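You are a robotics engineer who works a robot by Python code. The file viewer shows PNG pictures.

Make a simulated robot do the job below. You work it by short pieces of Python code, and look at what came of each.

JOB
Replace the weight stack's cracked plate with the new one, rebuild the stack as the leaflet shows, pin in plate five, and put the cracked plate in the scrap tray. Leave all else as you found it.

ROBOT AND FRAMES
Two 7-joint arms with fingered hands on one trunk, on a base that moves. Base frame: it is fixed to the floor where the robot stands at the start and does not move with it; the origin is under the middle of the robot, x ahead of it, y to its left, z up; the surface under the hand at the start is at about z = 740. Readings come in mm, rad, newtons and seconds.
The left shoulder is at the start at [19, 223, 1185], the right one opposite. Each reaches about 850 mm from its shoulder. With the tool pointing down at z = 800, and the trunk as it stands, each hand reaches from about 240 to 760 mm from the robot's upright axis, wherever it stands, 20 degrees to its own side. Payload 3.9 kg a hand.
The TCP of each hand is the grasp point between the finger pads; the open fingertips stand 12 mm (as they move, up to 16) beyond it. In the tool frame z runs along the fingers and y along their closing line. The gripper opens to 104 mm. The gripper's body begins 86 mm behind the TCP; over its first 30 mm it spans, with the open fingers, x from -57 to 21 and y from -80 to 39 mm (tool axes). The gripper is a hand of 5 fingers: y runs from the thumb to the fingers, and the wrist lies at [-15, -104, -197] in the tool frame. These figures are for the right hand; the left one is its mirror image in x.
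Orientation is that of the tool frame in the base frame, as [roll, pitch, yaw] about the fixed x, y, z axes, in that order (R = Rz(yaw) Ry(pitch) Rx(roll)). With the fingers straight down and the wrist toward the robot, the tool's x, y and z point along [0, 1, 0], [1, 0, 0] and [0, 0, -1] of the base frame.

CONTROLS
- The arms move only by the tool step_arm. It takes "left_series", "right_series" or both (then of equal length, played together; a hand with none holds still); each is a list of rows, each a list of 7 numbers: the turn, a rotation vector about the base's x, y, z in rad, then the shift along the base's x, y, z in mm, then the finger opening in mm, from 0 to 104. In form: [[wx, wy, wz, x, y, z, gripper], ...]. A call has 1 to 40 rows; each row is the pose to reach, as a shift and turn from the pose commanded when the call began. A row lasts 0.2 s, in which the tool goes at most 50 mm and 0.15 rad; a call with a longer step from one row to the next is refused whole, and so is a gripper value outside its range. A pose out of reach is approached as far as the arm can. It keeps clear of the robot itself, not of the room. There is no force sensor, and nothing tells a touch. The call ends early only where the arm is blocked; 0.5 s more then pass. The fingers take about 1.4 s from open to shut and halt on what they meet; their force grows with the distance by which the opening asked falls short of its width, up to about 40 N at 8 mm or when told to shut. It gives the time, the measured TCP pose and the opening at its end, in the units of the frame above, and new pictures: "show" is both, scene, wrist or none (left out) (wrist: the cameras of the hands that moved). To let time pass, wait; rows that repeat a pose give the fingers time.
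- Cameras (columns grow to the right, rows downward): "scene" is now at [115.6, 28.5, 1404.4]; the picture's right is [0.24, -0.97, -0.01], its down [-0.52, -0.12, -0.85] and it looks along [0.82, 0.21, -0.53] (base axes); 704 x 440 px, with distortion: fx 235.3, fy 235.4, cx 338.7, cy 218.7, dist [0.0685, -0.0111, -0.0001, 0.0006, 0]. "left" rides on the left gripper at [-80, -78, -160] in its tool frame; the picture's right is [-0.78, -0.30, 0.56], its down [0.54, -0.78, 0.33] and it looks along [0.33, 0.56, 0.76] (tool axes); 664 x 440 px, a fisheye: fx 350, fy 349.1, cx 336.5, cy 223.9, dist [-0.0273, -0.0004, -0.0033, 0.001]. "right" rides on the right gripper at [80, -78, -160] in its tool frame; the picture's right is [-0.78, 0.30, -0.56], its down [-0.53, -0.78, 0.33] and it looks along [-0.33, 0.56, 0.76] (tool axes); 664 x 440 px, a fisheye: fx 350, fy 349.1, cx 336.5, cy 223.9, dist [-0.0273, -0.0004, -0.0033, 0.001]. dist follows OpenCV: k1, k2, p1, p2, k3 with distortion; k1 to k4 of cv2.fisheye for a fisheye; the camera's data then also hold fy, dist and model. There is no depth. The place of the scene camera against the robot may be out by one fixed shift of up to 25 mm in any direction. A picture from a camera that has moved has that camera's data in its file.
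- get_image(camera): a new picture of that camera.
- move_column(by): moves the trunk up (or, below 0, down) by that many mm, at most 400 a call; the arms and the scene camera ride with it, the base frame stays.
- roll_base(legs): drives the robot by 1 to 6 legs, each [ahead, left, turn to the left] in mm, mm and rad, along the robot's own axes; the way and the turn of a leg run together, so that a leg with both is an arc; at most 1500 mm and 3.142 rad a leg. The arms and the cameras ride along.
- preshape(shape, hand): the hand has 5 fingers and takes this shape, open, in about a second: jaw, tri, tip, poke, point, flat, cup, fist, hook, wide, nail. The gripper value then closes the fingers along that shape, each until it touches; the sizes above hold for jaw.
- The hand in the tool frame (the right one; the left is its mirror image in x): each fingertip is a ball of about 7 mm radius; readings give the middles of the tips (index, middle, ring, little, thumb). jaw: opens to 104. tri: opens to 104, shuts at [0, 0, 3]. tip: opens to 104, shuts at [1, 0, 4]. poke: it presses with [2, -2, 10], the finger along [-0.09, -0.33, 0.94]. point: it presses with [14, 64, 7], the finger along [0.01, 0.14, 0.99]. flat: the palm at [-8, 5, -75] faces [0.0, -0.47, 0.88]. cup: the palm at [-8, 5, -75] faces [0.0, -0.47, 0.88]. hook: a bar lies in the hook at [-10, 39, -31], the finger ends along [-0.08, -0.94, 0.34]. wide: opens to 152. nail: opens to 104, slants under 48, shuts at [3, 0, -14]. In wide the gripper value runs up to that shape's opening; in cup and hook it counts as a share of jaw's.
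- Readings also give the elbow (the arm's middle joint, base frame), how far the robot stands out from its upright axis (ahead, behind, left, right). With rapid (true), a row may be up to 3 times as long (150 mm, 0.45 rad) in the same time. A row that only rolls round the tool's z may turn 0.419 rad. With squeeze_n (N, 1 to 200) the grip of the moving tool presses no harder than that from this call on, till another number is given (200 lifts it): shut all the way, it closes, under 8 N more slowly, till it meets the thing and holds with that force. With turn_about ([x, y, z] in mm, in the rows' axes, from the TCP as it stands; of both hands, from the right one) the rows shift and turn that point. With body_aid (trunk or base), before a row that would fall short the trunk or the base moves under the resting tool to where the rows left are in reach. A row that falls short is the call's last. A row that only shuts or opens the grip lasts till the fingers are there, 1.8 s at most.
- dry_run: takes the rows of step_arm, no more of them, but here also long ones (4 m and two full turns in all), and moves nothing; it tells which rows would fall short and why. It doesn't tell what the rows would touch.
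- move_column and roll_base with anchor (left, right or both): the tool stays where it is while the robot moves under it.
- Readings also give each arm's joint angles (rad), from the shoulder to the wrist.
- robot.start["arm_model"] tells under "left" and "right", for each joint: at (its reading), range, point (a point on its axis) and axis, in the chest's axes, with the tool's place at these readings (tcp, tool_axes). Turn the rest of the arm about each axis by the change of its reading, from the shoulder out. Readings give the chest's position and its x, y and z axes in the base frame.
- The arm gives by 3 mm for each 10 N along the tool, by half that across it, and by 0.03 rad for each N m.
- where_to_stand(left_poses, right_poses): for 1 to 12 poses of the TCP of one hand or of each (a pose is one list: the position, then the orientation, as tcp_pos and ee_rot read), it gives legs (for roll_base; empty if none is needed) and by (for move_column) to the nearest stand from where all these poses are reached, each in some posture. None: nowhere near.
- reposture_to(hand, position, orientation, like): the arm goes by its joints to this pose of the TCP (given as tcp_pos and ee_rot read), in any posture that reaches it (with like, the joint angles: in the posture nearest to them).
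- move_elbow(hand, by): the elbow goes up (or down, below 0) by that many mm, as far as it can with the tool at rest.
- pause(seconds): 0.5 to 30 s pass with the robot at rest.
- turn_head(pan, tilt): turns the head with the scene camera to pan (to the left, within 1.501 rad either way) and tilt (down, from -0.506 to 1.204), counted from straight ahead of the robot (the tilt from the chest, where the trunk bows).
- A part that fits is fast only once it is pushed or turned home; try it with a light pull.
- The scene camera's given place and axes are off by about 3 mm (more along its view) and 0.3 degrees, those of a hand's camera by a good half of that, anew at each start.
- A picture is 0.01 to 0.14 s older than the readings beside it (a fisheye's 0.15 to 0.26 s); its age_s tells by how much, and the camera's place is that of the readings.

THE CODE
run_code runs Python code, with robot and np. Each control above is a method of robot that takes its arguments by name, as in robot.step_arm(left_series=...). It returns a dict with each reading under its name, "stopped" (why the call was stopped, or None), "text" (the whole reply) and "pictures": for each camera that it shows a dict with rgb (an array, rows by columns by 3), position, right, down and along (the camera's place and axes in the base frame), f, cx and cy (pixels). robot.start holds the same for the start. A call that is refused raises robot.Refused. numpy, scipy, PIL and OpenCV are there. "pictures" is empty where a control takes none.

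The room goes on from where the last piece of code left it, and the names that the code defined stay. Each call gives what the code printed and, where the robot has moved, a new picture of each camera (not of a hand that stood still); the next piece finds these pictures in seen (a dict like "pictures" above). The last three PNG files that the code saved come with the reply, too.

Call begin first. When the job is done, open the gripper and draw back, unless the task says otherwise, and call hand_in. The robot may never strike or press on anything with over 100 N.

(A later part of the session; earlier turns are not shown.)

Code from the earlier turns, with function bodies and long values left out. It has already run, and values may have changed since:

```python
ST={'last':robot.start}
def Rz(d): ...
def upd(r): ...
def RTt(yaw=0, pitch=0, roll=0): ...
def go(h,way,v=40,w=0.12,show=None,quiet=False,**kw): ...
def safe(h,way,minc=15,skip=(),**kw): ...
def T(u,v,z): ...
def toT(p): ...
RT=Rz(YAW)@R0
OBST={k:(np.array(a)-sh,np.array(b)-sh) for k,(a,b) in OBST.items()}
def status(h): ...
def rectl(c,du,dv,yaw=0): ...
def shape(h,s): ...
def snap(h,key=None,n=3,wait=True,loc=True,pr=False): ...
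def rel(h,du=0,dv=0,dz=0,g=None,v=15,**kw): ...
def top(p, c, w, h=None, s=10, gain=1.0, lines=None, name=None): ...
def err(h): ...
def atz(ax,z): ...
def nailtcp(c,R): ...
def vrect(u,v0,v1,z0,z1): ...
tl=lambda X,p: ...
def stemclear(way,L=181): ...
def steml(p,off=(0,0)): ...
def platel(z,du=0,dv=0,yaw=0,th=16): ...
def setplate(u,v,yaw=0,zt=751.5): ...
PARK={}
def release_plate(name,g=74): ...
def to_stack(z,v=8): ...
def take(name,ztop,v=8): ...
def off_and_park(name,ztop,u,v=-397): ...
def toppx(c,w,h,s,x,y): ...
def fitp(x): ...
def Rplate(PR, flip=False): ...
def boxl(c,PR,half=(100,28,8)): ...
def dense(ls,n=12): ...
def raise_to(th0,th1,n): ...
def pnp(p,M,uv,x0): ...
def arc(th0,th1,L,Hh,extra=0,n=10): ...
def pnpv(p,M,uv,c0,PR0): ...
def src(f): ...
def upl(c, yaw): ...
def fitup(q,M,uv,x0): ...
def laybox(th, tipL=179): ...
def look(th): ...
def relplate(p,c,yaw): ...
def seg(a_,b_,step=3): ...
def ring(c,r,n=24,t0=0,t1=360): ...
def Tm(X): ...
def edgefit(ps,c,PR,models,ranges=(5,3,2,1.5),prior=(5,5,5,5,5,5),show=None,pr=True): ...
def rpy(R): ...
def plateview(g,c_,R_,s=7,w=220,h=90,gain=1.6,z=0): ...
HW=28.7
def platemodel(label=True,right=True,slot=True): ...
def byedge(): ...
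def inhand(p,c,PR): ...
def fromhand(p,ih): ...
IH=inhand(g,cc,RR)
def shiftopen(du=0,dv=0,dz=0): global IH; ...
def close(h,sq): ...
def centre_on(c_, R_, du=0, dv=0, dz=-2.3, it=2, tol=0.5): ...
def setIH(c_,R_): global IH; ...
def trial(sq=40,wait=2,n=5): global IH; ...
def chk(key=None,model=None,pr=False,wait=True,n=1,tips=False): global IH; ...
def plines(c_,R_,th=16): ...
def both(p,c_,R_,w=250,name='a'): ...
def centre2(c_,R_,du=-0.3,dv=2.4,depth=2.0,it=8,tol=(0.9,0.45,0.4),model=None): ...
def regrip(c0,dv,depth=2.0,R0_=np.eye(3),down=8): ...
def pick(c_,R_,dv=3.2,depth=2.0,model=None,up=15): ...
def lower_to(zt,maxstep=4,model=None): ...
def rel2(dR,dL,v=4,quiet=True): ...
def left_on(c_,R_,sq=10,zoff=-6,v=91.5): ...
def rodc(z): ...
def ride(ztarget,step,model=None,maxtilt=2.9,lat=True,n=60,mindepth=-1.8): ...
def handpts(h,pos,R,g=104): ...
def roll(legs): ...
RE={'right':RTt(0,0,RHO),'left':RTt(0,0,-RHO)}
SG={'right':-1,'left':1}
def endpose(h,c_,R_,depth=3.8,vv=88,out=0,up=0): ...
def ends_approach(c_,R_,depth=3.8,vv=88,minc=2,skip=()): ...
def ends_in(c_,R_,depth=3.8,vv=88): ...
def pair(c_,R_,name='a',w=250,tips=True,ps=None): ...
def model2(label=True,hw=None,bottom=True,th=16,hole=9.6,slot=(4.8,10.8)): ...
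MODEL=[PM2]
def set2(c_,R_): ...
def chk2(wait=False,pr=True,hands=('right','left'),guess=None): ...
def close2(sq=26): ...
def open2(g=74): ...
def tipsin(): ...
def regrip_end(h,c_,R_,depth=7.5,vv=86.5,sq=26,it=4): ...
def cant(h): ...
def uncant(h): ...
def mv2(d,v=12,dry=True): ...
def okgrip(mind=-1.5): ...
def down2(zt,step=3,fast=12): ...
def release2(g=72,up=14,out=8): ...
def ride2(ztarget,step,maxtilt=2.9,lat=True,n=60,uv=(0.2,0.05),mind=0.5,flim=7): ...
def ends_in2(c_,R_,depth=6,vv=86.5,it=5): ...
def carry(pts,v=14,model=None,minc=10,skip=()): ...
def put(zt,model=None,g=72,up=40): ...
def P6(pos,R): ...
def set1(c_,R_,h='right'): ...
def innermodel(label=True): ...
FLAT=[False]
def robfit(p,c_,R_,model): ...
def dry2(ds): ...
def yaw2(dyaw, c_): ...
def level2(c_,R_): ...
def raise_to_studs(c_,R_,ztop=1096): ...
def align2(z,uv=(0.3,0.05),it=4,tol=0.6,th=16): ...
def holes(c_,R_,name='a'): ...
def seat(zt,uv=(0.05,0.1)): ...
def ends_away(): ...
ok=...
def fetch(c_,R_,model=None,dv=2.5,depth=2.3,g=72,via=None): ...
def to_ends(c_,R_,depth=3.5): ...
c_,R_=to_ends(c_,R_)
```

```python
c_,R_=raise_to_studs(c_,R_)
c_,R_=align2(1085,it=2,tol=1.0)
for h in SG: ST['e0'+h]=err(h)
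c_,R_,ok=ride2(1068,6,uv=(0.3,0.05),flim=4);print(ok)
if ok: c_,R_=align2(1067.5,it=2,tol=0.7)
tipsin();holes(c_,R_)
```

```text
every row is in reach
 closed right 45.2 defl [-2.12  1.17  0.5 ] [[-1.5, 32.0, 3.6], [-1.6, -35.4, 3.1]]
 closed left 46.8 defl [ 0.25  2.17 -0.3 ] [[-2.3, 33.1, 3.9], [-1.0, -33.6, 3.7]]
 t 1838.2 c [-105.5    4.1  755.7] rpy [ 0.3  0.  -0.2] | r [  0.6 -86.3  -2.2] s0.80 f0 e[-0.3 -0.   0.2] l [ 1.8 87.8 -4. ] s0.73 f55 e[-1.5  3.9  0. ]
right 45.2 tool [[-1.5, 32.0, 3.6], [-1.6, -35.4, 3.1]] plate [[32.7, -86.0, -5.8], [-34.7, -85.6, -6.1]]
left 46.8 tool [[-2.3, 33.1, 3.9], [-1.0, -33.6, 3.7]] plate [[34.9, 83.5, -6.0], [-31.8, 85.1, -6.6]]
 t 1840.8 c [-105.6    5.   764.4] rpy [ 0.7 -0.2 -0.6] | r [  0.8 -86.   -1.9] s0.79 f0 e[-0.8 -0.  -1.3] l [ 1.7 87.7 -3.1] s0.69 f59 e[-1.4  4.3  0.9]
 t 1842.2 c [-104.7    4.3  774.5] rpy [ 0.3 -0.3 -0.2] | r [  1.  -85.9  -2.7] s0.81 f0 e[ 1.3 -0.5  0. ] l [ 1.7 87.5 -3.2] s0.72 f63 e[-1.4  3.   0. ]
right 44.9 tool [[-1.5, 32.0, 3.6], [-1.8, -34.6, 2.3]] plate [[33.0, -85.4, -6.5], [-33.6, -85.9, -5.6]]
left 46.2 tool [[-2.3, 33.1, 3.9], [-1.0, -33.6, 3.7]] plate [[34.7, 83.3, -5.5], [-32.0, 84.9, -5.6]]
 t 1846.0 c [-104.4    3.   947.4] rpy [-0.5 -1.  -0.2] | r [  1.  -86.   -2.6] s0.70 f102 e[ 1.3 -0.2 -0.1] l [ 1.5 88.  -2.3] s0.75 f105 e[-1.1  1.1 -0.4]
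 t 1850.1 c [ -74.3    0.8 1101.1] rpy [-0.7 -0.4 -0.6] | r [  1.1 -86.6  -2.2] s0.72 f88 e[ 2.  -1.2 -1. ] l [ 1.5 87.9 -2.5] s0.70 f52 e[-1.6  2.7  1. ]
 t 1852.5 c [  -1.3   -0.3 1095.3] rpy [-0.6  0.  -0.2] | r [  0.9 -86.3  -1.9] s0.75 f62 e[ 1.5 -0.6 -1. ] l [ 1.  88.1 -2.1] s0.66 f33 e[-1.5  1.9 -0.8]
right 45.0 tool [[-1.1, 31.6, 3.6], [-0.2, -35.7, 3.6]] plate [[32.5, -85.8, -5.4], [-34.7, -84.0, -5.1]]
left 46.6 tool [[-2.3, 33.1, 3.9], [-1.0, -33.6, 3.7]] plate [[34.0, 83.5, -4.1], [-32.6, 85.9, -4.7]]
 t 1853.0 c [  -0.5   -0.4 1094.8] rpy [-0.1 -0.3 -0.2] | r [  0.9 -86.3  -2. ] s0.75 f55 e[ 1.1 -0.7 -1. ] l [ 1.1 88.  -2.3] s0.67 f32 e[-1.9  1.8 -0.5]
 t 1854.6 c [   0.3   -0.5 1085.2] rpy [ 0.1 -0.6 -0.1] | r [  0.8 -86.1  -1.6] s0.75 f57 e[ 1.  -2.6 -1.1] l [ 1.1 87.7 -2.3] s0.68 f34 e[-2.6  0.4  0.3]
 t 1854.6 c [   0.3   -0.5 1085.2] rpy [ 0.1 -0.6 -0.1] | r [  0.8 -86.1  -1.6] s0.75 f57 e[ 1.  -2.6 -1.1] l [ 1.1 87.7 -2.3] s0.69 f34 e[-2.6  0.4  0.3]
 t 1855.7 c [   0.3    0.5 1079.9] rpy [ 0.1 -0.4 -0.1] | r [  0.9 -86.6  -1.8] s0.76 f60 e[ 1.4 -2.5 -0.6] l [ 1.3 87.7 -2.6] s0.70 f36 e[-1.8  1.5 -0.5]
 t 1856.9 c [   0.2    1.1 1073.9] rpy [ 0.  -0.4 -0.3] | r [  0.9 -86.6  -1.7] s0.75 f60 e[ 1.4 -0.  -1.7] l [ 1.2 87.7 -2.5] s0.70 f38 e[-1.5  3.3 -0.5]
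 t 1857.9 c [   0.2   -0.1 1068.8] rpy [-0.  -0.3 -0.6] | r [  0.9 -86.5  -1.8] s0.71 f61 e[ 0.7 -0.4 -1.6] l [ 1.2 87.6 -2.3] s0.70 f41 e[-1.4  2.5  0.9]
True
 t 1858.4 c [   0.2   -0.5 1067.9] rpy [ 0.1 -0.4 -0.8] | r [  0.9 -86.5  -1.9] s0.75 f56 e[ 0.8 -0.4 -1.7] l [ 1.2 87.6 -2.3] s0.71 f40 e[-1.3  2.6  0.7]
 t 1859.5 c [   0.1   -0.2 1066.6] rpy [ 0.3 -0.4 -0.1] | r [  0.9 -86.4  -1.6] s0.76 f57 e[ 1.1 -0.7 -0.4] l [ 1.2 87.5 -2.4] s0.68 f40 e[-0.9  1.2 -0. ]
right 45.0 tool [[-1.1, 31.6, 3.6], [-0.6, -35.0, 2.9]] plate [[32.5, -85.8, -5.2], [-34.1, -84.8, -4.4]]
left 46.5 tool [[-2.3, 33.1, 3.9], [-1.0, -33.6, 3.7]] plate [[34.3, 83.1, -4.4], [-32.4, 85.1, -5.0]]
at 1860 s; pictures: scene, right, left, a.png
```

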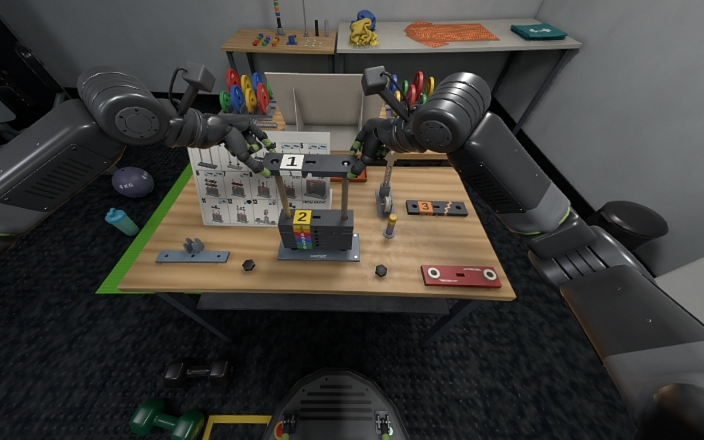

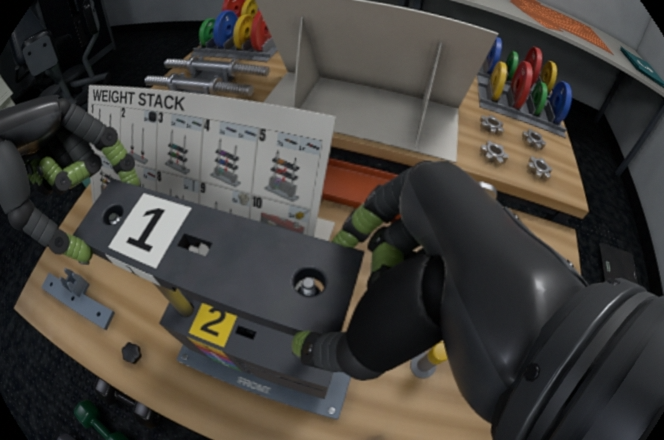

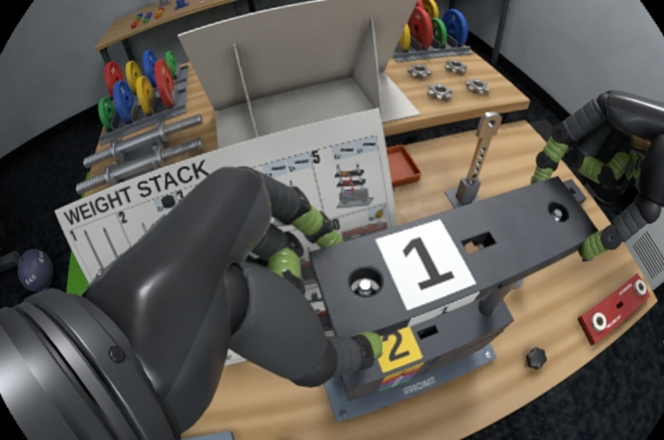

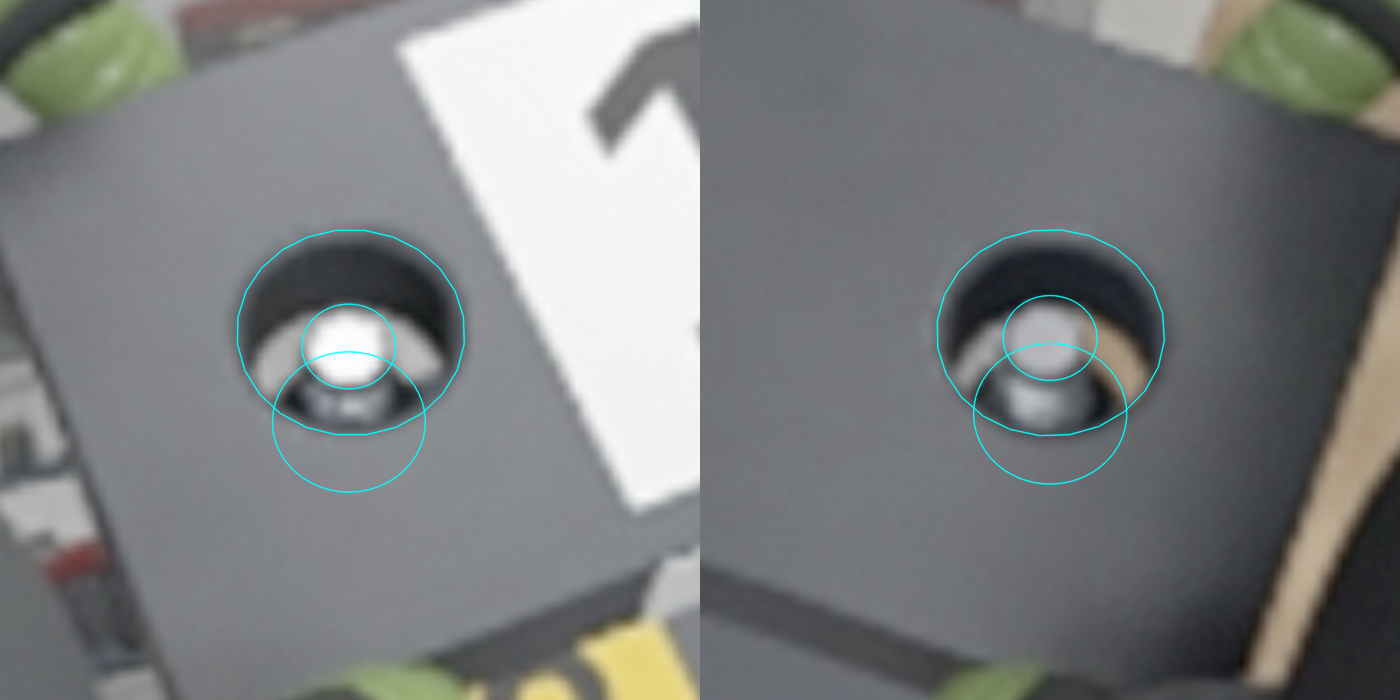

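```python
for h in SG: ST['e0'+h]=err(h)
c_,R_,ok=ride2(1052,4,uv=(0.3,0.05),flim=3.5,maxtilt=2.2);print(ok)
if ok: c_,R_,ok=ride2(912,28,flim=5,mind=1.0);print(ok);tipsin()
if ok:
    c_,R_=seat(903.2);OBST['plates']=(np.array([-29,-100,750.]),np.array([29,100,904.]));del OBST['front']
    ends_away();pair(c_,R_,tips=False)
    rel('left',0,40,20,v=15,quiet=True)
    safe('right',[(T(-100,-250,920),RT),(T(-92,-402,830),RT)],v=30,quiet=True)
    shape('right','jaw');go('right',[(None,None,74)],quiet=True);rel('right',dz=-40,v=12,quiet=True)
    p=snap('right','head0',n=3,pr=True)
    top(p,np.array([-91,-405,754.5]),240,100,s=7,gain=1.5,name='b',lines=[rectl((-91,-405,754.5),57.4,200,0)])
```

```text
t 1859.5 c [   0.1   -0.2 1066.6] rpy [ 0.3 -0.4 -0.2] | r [  0.9 -86.4  -1.6] s0.75 f57 e[ 1.1 -0.7 -0.4] l [ 1.2 87.5 -2.5] s0.69 f40 e[-0.9  1.2 -0. ]
 t 1860.3 c [  -0.    -0.3 1064.3] rpy [ 0.4 -0.3  0.2] | r [  0.8 -86.6  -1.4] s0.78 f65 e[ 1.1 -0.6 -0.4] l [ 1.3 87.7 -2.7] s0.72 f40 e[-2.4  2.1 -0.6]
 t 1861.2 c [   0.    -0.3 1059.6] rpy [ 0.2 -0.3  0.4] | r [  1.  -86.7  -1.5] s0.75 f58 e[ 0.9 -0.7 -1.3] l [ 1.  87.9 -2.3] s0.75 f43 e[-2.8  1.7 -0.8]
 t 1862.1 c [   0.3   -0.4 1057. ] rpy [-0.1 -0.2  0.1] | r [  1.2 -86.4  -1.6] s0.75 f65 e[ 0.4 -0.8 -0.8] l [ 1.4 87.7 -2.5] s0.75 f44 e[-2.6  0.6  0.7]
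 t 1863.1 c [   0.3   -0.5 1051.7] rpy [ 0.1 -0.3 -0. ] | r [  1.2 -86.2  -1.5] s0.75 f53 e[ 2.1 -1.7 -0.9] l [ 2.  87.5 -1.9] s0.73 f46 e[-3.6  0.9  1.4]
True
 t 1863.1 c [   0.3   -0.5 1051.7] rpy [ 0.1 -0.3 -0. ] | r [  1.2 -86.2  -1.6] s0.75 f54 e[ 2.1 -1.7 -0.9] l [ 2.  87.5 -1.9] s0.73 f46 e[-3.6  0.9  1.4]
 t 1864.5 c [   0.3    0.9 1025.1] rpy [-0.4 -0.2 -0. ] | r [  1.4 -86.2  -1.5] s0.78 f63 e[-0.1 -1.8  0.2] l [ 2.4 87.8 -2.5] s0.70 f56 e[-1.6  1.6 -0.8]
 t 1865.9 c [  0.    1.1 996.9] rpy [-0.4 -0.4  0.1] | r [  1.1 -87.1  -1.9] s0.64 f81 e[ 1.7 -0.5 -0.2] l [ 2.6 87.4 -1.8] s0.70 f68 e[-2.7  2.6  0.2]
 t 1867.3 c [  0.2   0.7 969. ] rpy [-0.5 -0.   0. ] | r [  0.7 -87.5  -2.5] s0.71 f65 e[ 0.7 -0.8  1.6] l [ 2.5 87.1 -1.4] s0.63 f80 e[-2.8  2.7  0.6]
 t 1868.7 c [  0.   -0.3 938.1] rpy [-0.8  0.2 -0. ] | r [  1.2 -86.2  -1.1] s0.75 f63 e[ 0.1  1.  -0.5] l [ 2.1 87.2 -1.1] s0.65 f85 e[-2.2  3.6 -0.6]
 t 1869.9 c [  0.1  -0.5 913.8] rpy [0.1 0.2 0.1] | r [  1.3 -86.1  -1.4] s0.73 f66 e[ 1.  -0.5  0.8] l [ 2.2 86.9 -0.4] s0.68 f83 e[-3.7  1.3  0.2]
 t 1870.4 c [  0.1  -0.5 911.9] rpy [0.  0.2 0.1] | r [  1.2 -86.1  -0.9] s0.76 f65 e[ 0.4 -0.7  0.7] l [ 2.1 87.  -0.2] s0.72 f86 e[-2.3  0.6  1.5]
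True
right 43.2 tool [[-3.0, 30.6, 3.6], [-1.8, -35.2, 3.4]] plate [[31.9, -87.0, -5.1], [-33.9, -85.3, -5.4]]
left 45.4 tool [[-2.1, 32.6, 4.4], [-0.8, -34.0, 3.0]] plate [[34.7, 82.3, -2.3], [-31.9, 85.3, -2.7]]
 t 1870.9 c [  0.1  -0.4 910.4] rpy [-0.3  0.3  0.1] | r [  1.1 -85.9  -0.7] s0.72 f62 e[ 0.3 -0.6  0.6] l [ 2.1 86.9  0. ] s0.69 f85 e[-2.3  0.6  1.3]
 t 1872.3 c [ -0.    0.1 906.7] rpy [ 0.4 -0.  -0.1] | r [  1.5 -85.4  -1.9] s0.68 f62 e[ 0.4 -0.6 -0. ] l [ 1.9 87.3  0.5] s0.64 f87 e[-3.8  1.9  0.5]
 t 1873.0 c [ -0.2  -0.2 905.1] rpy [ 0.7 -0.1 -0.2] | r [  1.3 -85.6  -1.2] s0.69 f53 e[-0.6  0.5 -0.3] l [ 1.9 87.4  0.6] s0.65 f87 e[-2.2  1.6  0.9]
 t 1873.9 c [ -0.2   0.2 903.2] rpy [ 0.  -0.5 -0.2] | r [  1.7 -85.3  -2.5] s0.65 f55 e[-0.1  0.5  1.2] l [ 1.8 87.6  0.5] s0.64 f89 e[-3.2  2.2  1.9]
 t 1879.0 c [ -0.3   0.7 903.2] rpy [ 0.  -0.6 -0.1] | r [  1.1 -85.5  -1.9] s0.60 f52 e[1.5 0.7 0.2] l [ 2.1 86.6 -0.5] s0.68 f88 e[-2.8  1.2  1.1]
min clear 55 at [ -92. -402.  830.]
clear {'head': (55, 0)}
every row is in reach
 snap right feat 0 cam [ -92.23 -403.23  791.59] read [ -91.67 -402.19  789.9 ] cmd [ -92. -402.  790.]
at 1892 s; pictures: scene, right, left, a.png, b.png
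```

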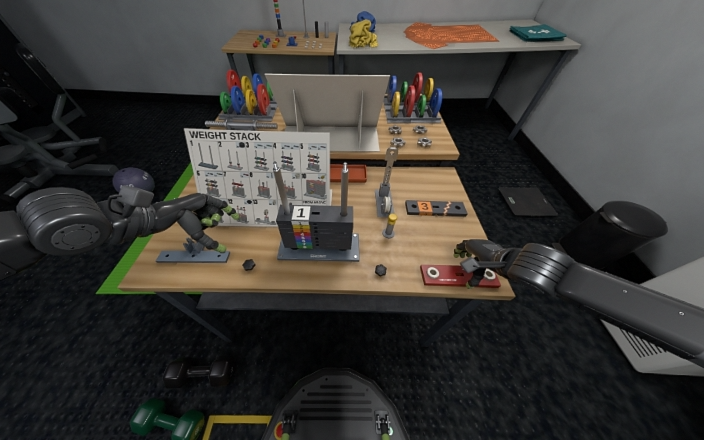

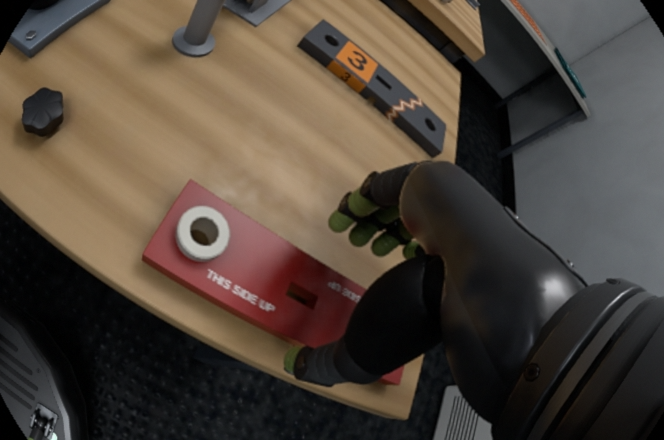

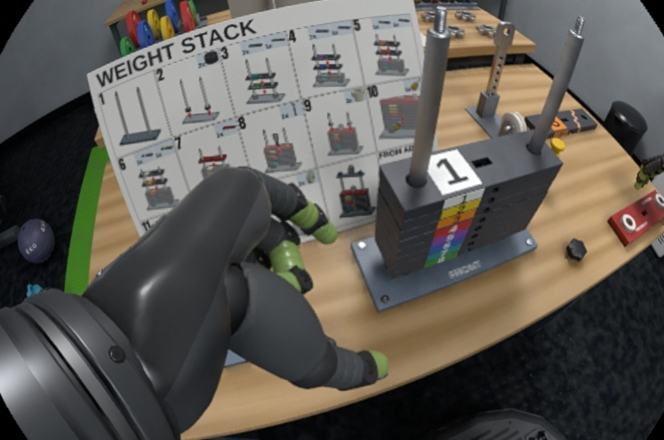

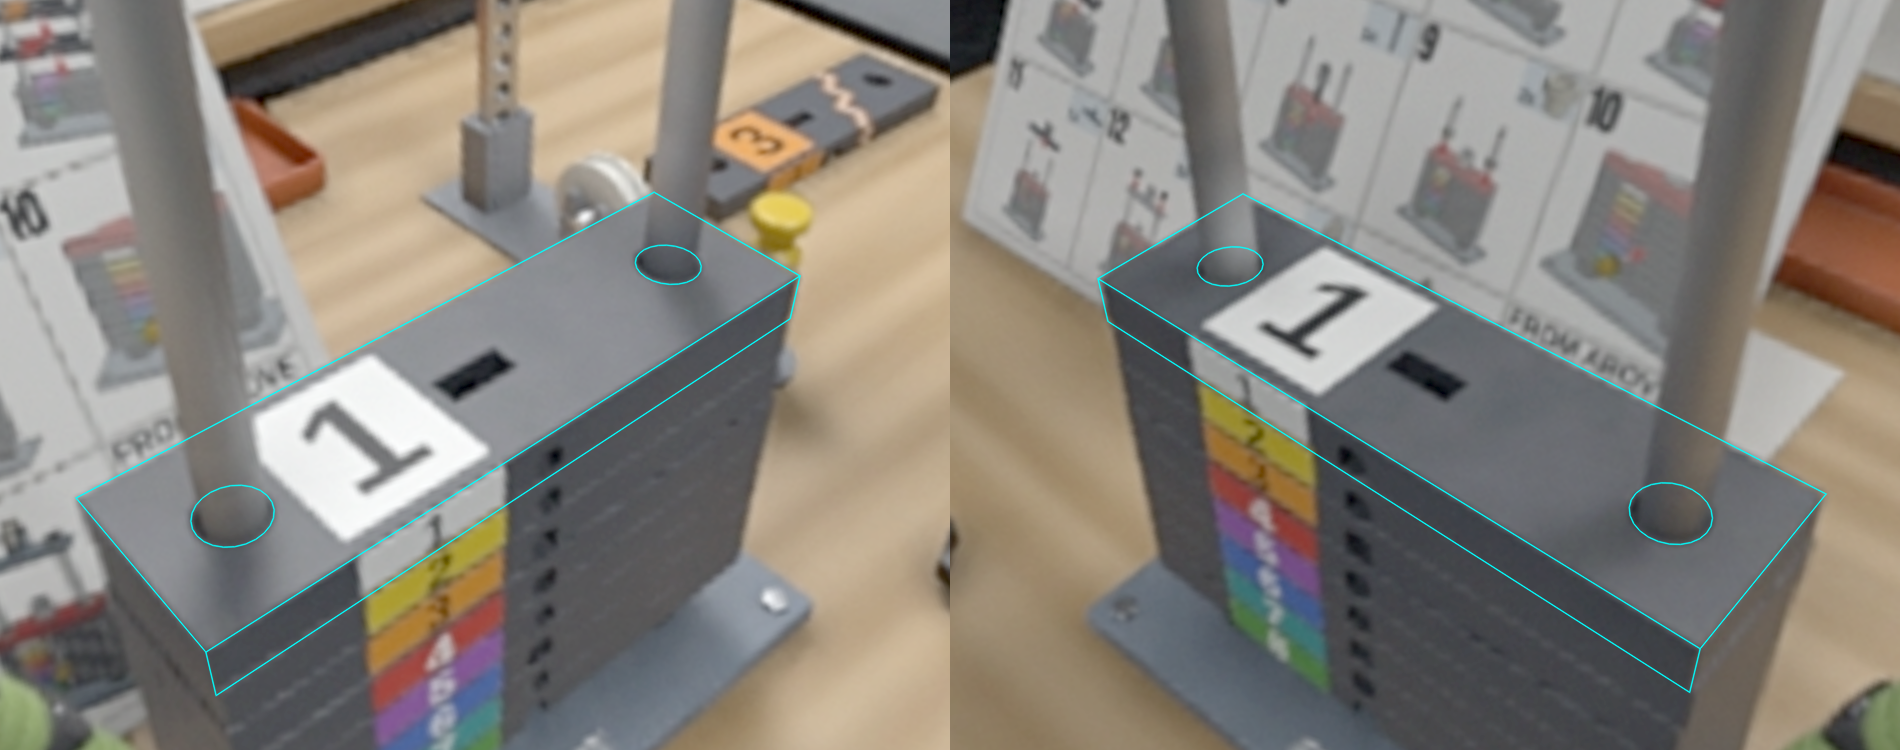

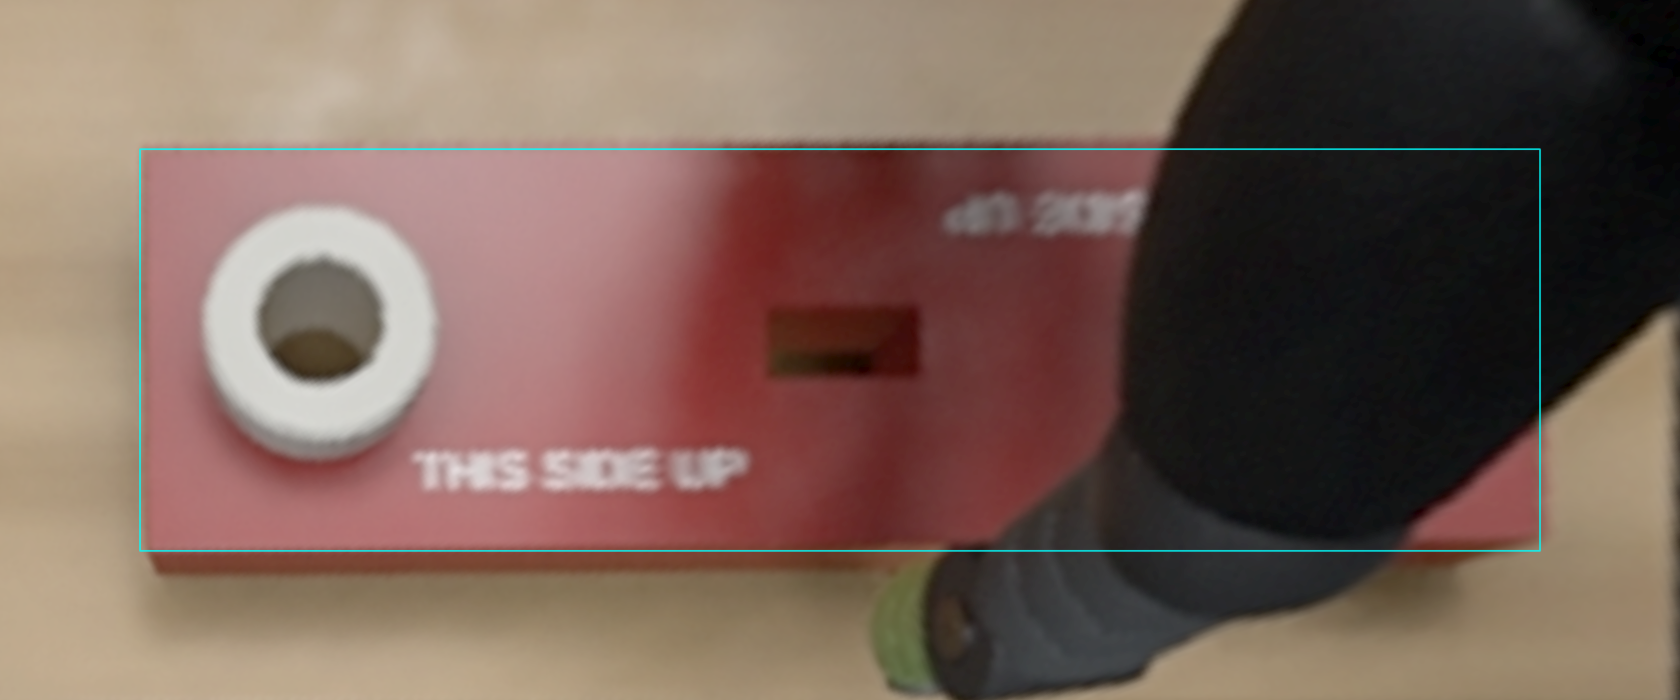

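```python
def mk(S): return np.vstack([s[0] for s in S]),np.vstack([s[1] for s in S]),np.concatenate([[i]*len(s[0]) for i,s in enumerate(S)])
HT=15.5;BZ=8.0;BR=16.0;BB=8.7
def slotsegs(): return [seg((s*4.9,-8,0),(s*4.9,8,0),2) for s in(1,-1)]+[seg((-3,s*10.8,0),(3,s*10.8,0),2) for s in(1,-1)]
def headmodels():
    m1=mk([seg((-26,100,0),(26,100,0),2),seg((HW,98,0),(HW,20,0)),seg((-HW,98,-HT),(-HW,20,-HT)),seg((-HW,98,0),(-HW,20,0)),ring((0,75,BZ),BR,20,-100,100),ring((0,75,BZ),BB,20),
       seg((-26,-100,0),(-4,-100,0),1.5),seg((-HW,-98,-HT),(-HW,-74,-HT),1.5),seg((-HW,-98,0),(-HW,-72,0),2)]+slotsegs())
    m2=mk([seg((-26,100,0),(26,100,0)),seg((-26,-100,0),(26,-100,0)),seg((HW,60,0),(HW,-60,0),3),seg((-HW,74,0),(-HW,-74,0),4),seg((-HW,72,-HT),(-HW,-72,-HT),4)]+[ring((0,s,BZ),BB,16) for s in(75,-75)]+[ring((0,s,BZ),BR,16,-90,90) for s in(75,-75)]+slotsegs())
    return m1,m2
HM1,HM2=headmodels()
for pr_ in ((5,5,5,0.003,0.003,5),(5,5,5,5,5,5)):
    cc,RR=edgefit(p,[-90.2,-405.5,754.8],Rz(0.4),HM1,prior=pr_);byedge()
```

```text
fit n 194 mad 0.2 c [ -90.29 -405.32  755.25] rpy [ 0.   -0.    0.46]
  by edge [(0, 0.0, 26), (1, 0.55, 26), (2, -0.12, 26), (3, -0.15, 26), (4, 0.25, 20), (5, 0.16, 20), (6, 0.45, 10), (7, 0.23, 7), (8, 0.11, 11), (9, -0.43, 8), (10, -0.17, 8), (11, 0.2, 3), (12, 0.01, 3)]
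 fit n 194 mad 0.17 c [ -90.33 -405.37  755.37] rpy [ 0.36 -0.19  0.58]
  by edge [(0, -0.04, 26), (1, 0.33, 26), (2, -0.09, 26), (3, -0.04, 26), (4, 0.31, 20), (5, 0.27, 20), (6, 0.02, 10), (7, 0.25, 7), (8, 0.12, 11), (9, -0.41, 8), (10, -0.17, 8), (11, 0.39, 3), (12, 0.11, 3)]
at 1892 s; pictures: none, as the robot has not moved
```

```python
c_,R_=cc,Rz(0.5);FLAT[0]=False
setIH(c_,R_);p,c_,R_=chk(model=HM1)
e=IH[0]+np.array([-0.3,2.8,8]);rel('right',*e,v=8,quiet=True);setIH(c_,R_);p,c_,R_=chk(model=HM1)
e=IH[0]+np.array([-0.3,2.8,-1.2]);rel('right',*e,v=4,quiet=True);setIH(c_,R_)
p,c_,R_=pick(c_,R_,dv=2.8,depth=2.3,model=HM1,up=18)
del OBST['head']
if abs(rpy(R_)[0])<3.5 and IH[0][2]>-0.3:
    p,c_,R_=carry([(-85,-350,796,0),(-98,-150,798),(-106,6,792)],v=18,model=HM1)
    c_,R_=put(755.0,up=45,model=HM1)
```

```text
t 1893.3 c [ -90.3 -405.3  755.4] rpy [ 0.4 -0.1  0.6] | hand [  2.1  -2.2 -36.3] [ 0.2 -0.4  0.5] score 0.77 feat 0 err [ 0.4 -0.3  0. ] 
 t 1895.8 c [ -91.2 -405.7  756. ] rpy [ 0.3 -0.2  0.5] | hand [-1.4 -3.8 -6.6] [ 0.1 -0.4  0.4] score 0.83 feat 0 err [ 0.4 -1.   0.7] 
 t 1897.7 c [ -90.5 -404.7  756.2] rpy [ 0.3 -0.3  0.3] | hand [ 0.  -3.8  0.1] [-0.  -0.5  0.4] score 0.82 feat 0 err [1.5 0.9 0.3] 
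 t 1899.4 c [ -91.5 -405.7  756.4] rpy [ 0.3 -0.2  0.4] | hand [ 0.3 -1.8  2. ] [ 0.  -0.4  0.4] score 0.81 feat 0 err [2.1 1.3 0.1] 
 t 1900.9 c [ -91.3 -405.7  754.6] rpy [ 0.4 -0.2  0.4] | hand [ 1.3 -2.7  2.2] [ 0.  -0.3  0.4] score 0.83 feat 0 err [1.  0.6 0.1] 
 t 1902.7 c [ -90.8 -404.   754.8] rpy [ 0.4 -0.1  0.5] | hand [ 1.1 -2.1  2. ] [ 0.1 -0.1  0.4] score 0.81 feat 0 err [-0.2  0.1  0.3] 
 t 1904.3 c [ -90.7 -405.5  755.8] rpy [ 0.4 -0.1  0.4] | hand [ 0.4 -4.2  2.1] [ 0.1 -0.2  0.4] score 0.84 feat 0 err [0.3 1.5 2.3] 
 t 1906.1 c [ -90.  -405.   754.5] rpy [ 0.3 -0.1  0.4] | hand [ 0.5 -2.1  2.3] [ 0.1 -0.1 -0.2] score 0.83 feat 0 err [-0.4  0.1 -0.3] 
 t 1907.6 c [ -91.  -404.6  756.6] rpy [ 0.3 -0.2  0.4] | hand [ 0.7 -3.1  1.8] [ 0.1 -0.1 -0.1] score 0.80 feat 0 err [-0.2  0.4 -0.2] 
 t 1909.2 c [ -90.8 -405.5  755.4] rpy [ 0.2 -0.1  0.4] | hand [-0.  -2.1  2.3] [ 0.1 -0.  -0.2] score 0.81 feat 0 err [1.5 0.7 0.6] 
 t 1910.6 c [ -90.7 -405.5  755.4] rpy [ 0.2 -0.2  0.5] | hand [ 0.1 -2.3  2.3] [-0.  -0.2 -0.2] score 0.84 feat 0 err [1.5 0.4 0.5] 
Traceback (most recent call last):
  File "code191", line 5, in <module>
    p,c_,R_=pick(c_,R_,dv=2.8,depth=2.3,model=HM1,up=18)
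            ~~~~^^^^^^^^^^^^^^^^^^^^^^^^^^^^^^^^^^^^^^^^
  File "code139", line 8, in pick
    if not ok: raise RuntimeError('not centred')
               ^^^^^^^^^^^^^^^^^^^^^^^^^^^^^^^^^
RuntimeError: not centred
at 1911 s; pictures: scene, right
```

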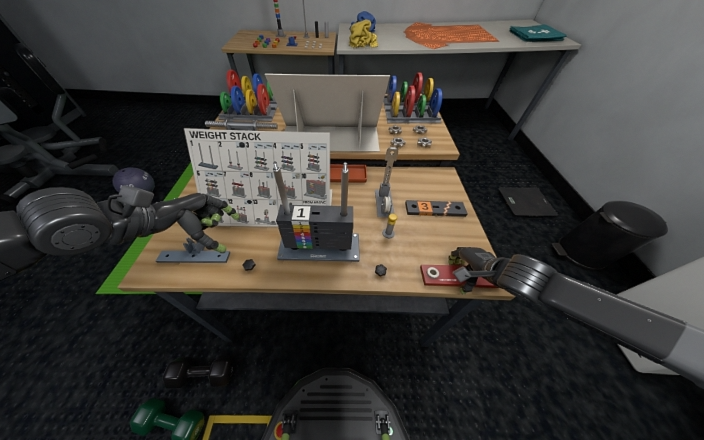

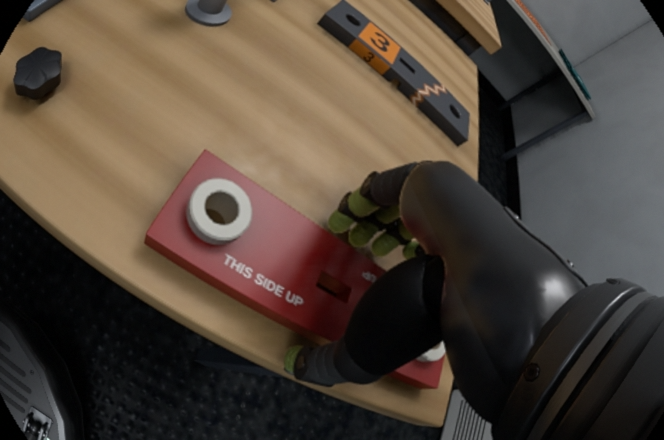

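```python
c_,R_=fromhand(ST['snapright'],IH)
p,c_,R_=pick(c_,R_,dv=2.5,depth=2.3,model=HM1,up=18)
del OBST['head']
if abs(rpy(R_)[0])<3.5 and IH[0][2]>-0.3:
    p,c_,R_=carry([(-85,-350,796,0),(-98,-150,798),(-106,6,792)],v=18,model=HM1)
    c_,R_=put(755.0,up=45,model=HM1)
```

```text
t 1911.1 c [ -90.7 -405.5  755.3] rpy [ 0.1 -0.2  0.4] | hand [ 0.1 -2.3  2.4] [-0.  -0.2 -0.2] score 0.82 feat 0 err [1.5 0.3 0.5] 
 closed 42.6 1 [-0.18 -0.57 -0.34]
 t 1914.0 c [ -91.5 -404.4  755.6] rpy [ 0.2 -0.2  0.4] | hand [ 0.9 -2.5  2.4] [-0.  -0.3 -0.4] score 0.85 feat 0 err [-0.2 -0.6 -0.2] [[5.7, 32.8, 4.9], [-11.9, 33.9, 4.2], [0.4, -33.9, 3.2]]
[[-1.5, -0.6, -2.3], [-0.9, -2.3, -6.7], [-0.0, -2.3, -4.5], [-0.0, -2.2, -0.5], [-0.4, -3.4, -1.9], [0.2, 1.2, -0.6]]
 t 1919.6 c [ -89.  -405.3  771.6] rpy [0.2 0.1 0.2] | hand [ 0.9 -3.2  1.9] [-0.2 -0.1 -0.3] score 0.82 feat 0 err [ 1.7  1.4 -0.3] [[5.9, 33.8, 3.3], [-12.1, 34.8, 4.2], [-0.6, -33.2, 3.3]]
[-26.7  34.2   0.9]
 t 1921.6 c [ -89.  -405.1  771.6] rpy [-0.2  0.1  0. ] | hand [ 0.9 -3.2  1.9] [-0.6 -0.1 -0.5] score 0.84 feat 0 err [ 1.6  1.3 -0.3] 
min clear 23 at [ -89.19 -389.14  776.08]
clear {'table': (23, 1)}
every row is in reach
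 t 1922.8 c [ -82.4 -352.5  798.8] rpy [-0.3 -0.4 -0.5] | hand [ 1.  -3.3  1.6] [-0.6 -0.5 -0.5] score 0.83 feat 0 err [ 0.5  2.1 -0.2] 
min clear 27 at [ -94.29 -207.14  797.43]
clear {'table': (44, 1), 'knobR': (27, 0)}
every row is in reach
 t 1926.3 c [ -96.9 -154.7  799.2] rpy [-0.3 -0.5 -1.2] | hand [ 1.1 -3.1  1.2] [-0.5 -0.6 -1.1] score 0.78 feat 0 err [ 0.7 -0.5 -1.7] 
min clear 20 at [-100.18 -107.45  796.36]
clear {'table': (43, 1), 'base': (52, 1), 'plates': (20, 9), 'rodR': (44, 9), 'knobR': (45, 2)}
every row is in reach
 t 1928.6 c [-105.     3.8  792.9] rpy [-0.3 -0.6 -1.1] | hand [ 1.1 -3.2  1. ] [-0.6 -0.8 -1.2] score 0.82 feat 0 err [ 0.7  0.4 -0.1] 
 t 1928.6 c [-105.     3.8  792.9] rpy [-0.3 -0.7 -1.2] | hand [ 1.1 -3.2  1. ] [-0.6 -0.8 -1.2] score 0.81 feat 0 err [ 0.7  0.4 -0.1] 
 t 1930.7 c [-103.7    3.2  766. ] rpy [-0.3 -0.7 -1.1] | hand [ 1.1 -3.2  1. ] [-0.6 -0.8 -1.2] score 0.79 feat 0 err [ 1.4 -0.2 -1.1] 
 t 1931.9 c [-104.2    3.2  763.8] rpy [-0.3 -0.5 -1.2] | hand [ 1.  -3.2  1. ] [-0.6 -0.5 -1.2] score 0.81 feat 0 err [-0.1  0.5 -0.2] 
 t 1932.5 c [-104.7    2.3  760. ] rpy [-0.3 -0.3 -0.4] | hand [ 1.  -3.4  0.8] [-0.7 -0.5 -0.4] score 0.78 feat 0 err [ 2.1 -0.5  0.5] 
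 t 1933.2 c [-104.1    2.3  757. ] rpy [-0.3 -0.1 -0.5] | hand [ 1.  -3.1  0.9] [-0.7 -0.2 -0.5] score 0.81 feat 0 err [ 1.2 -0.2  0.8] 
 t 1933.8 c [-104.7    3.2  756. ] rpy [-0.3 -0.  -0.4] | hand [ 1.  -3.1  0.9] [-0.6 -0.2 -0.5] score 0.88 feat 0 err [ 0.5 -0.9  1.9] 
 t 1934.4 c [-104.4    3.5  755.9] rpy [ 0.2  0.1 -0.4] | hand [ 0.9 -3.2  1.1] [-0.2  0.1 -0.4] score 0.86 feat 0 err [ 0.8 -0.6  3.9] 
 t 1937.7 c [-103.     3.2  754.3] rpy [ 0.3  0.3 -0.4] | hand [ 3.  -3.5  2.2] [-0.1  0.5 -0.3] score 0.78 feat 0 err [-0.7 -0.4  2.6]
at 1940 s; pictures: scene, right
```

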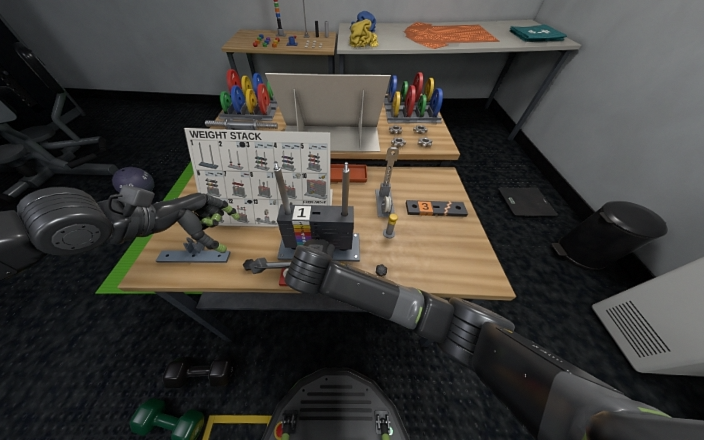

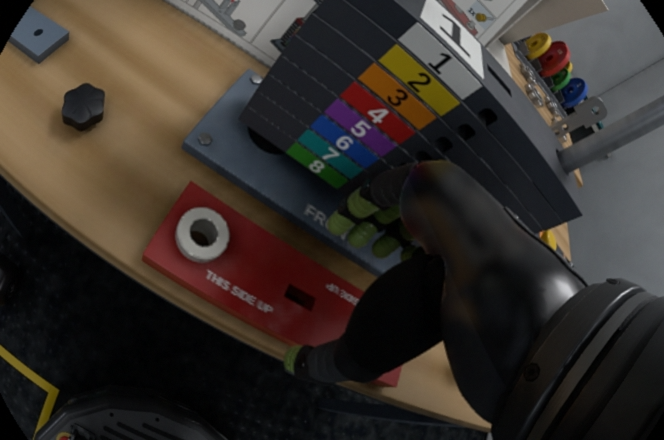

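```python
print({h:toT(ST['last'][h+'_elbow']) for h in SG})
OBST['front']=(np.array([-134,-97,739.]),np.array([-75,105,756.]))
safe('right',[(T(-120,-60,850),RT)],v=20,quiet=True)
if toT(ST['last']['right_elbow'])[2]<980:
    r=upd(robot.move_elbow(hand='right',by=float(1030-toT(ST['last']['right_elbow'])[2])));print(r['stopped'],toT(r['right_elbow']));status('right')
MODEL[0]=HM2;c_=np.array([-104,3.4,755.0]);R_=Rz(-0.4)
c_,R_=to_ends(c_,R_,depth=3.2);pair(c_,R_);print({h:toT(ST['last'][h+'_elbow']) for h in SG})
```

```text
{'right': array([-289.06, -300.81,  932.3 ]), 'left': array([-446.61,  483.71, 1144.  ])}
min clear 18 at [-108.33   -5.    803.49]
clear {'table': (50, 1), 'base': (43, 1), 'plates': (18, 7), 'rodR': (45, 8), 'front': (36, 1)}
every row is in reach
None [-216.97 -382.28 1025.4 ]
right t 1942.3 T [-116.78  -62.56  849.3 ] err [ 3.22 -2.56 -0.7 ] rot [0.23 0.03 0.02] g 73.5 q [ 1.02  0.38 -1.5   2.04  0.38 -1.7   1.56]
min clear 27 at [-117.5  -90.   845. ]
clear {'plates': (27, 7), 'rodR': (49, 7)}
every row is in reach
min clear 7 at [-104.36  -91.1   765.8 ]
clear {'table': (14, 0), 'base': (9, 0), 'plates': (14, 7), 'rodR': (40, 7), 'knobR': (20, 8), 'front': (7, 4)}
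every row is in reach
 fine right feat 0 err [ 1.7  -0.61 -0.48] rot [ 0.11  0.22 -0.09]
 fine right feat 0 err [-0.18  0.37  0.74] rot [ 0.21 -0.22 -0.01]
min clear 6 at [-103.04   97.9   765.8 ]
clear {'table': (14, 0), 'base': (8, 0), 'plates': (15, 7), 'rodL': (41, 7), 'knobL': (22, 8), 'front': (6, 4)}
every row is in reach
 fine left feat 60 err [-1.32  1.11 -0.17] rot [ 0.02 -0.41 -0.03]
 fine left feat 59 err [-0.24 -0.61 -0.35] rot [-0.02  0.09 -0.06]
 t 1954.5 c [-104.6    3.5  756. ] rpy [ 0.2 -0.   0.1] | r [  0.8 -94.6  10.6] s0.78 f0 e[ 0.4 -0.6 -0.5] l [ 1.3 94.4 10.3] s0.82 f59 e[-2.4 -0.1 -1.3]
 t 1956.0 c [-105.1    3.3  755.9] rpy [ 0.3  1.  -0.2] | r [ -0.6 -87.1  -1.7] s0.82 f0 e[-0.4 -1.   0.4] l [ 0.9 88.6 -1.8] s0.81 f55 e[-2.2  2.5 -0.4]
 t 1957.1 c [-104.4    3.3  755.8] rpy [ 0.1 -0.   0.2] | r [  1.  -86.7  -2.5] s0.82 f0 e[ 1.2 -1.7 -0.3] l [ 0.1 86.8 -2.5] s0.79 f55 e[-2.2  0.7 -0.1]
{'right': array([-329.21, -471.2 ,  978.1 ]), 'left': array([-416.7 ,  411.01, 1000.4 ])}
at 1958 s; pictures: scene, right, left, a.png
```

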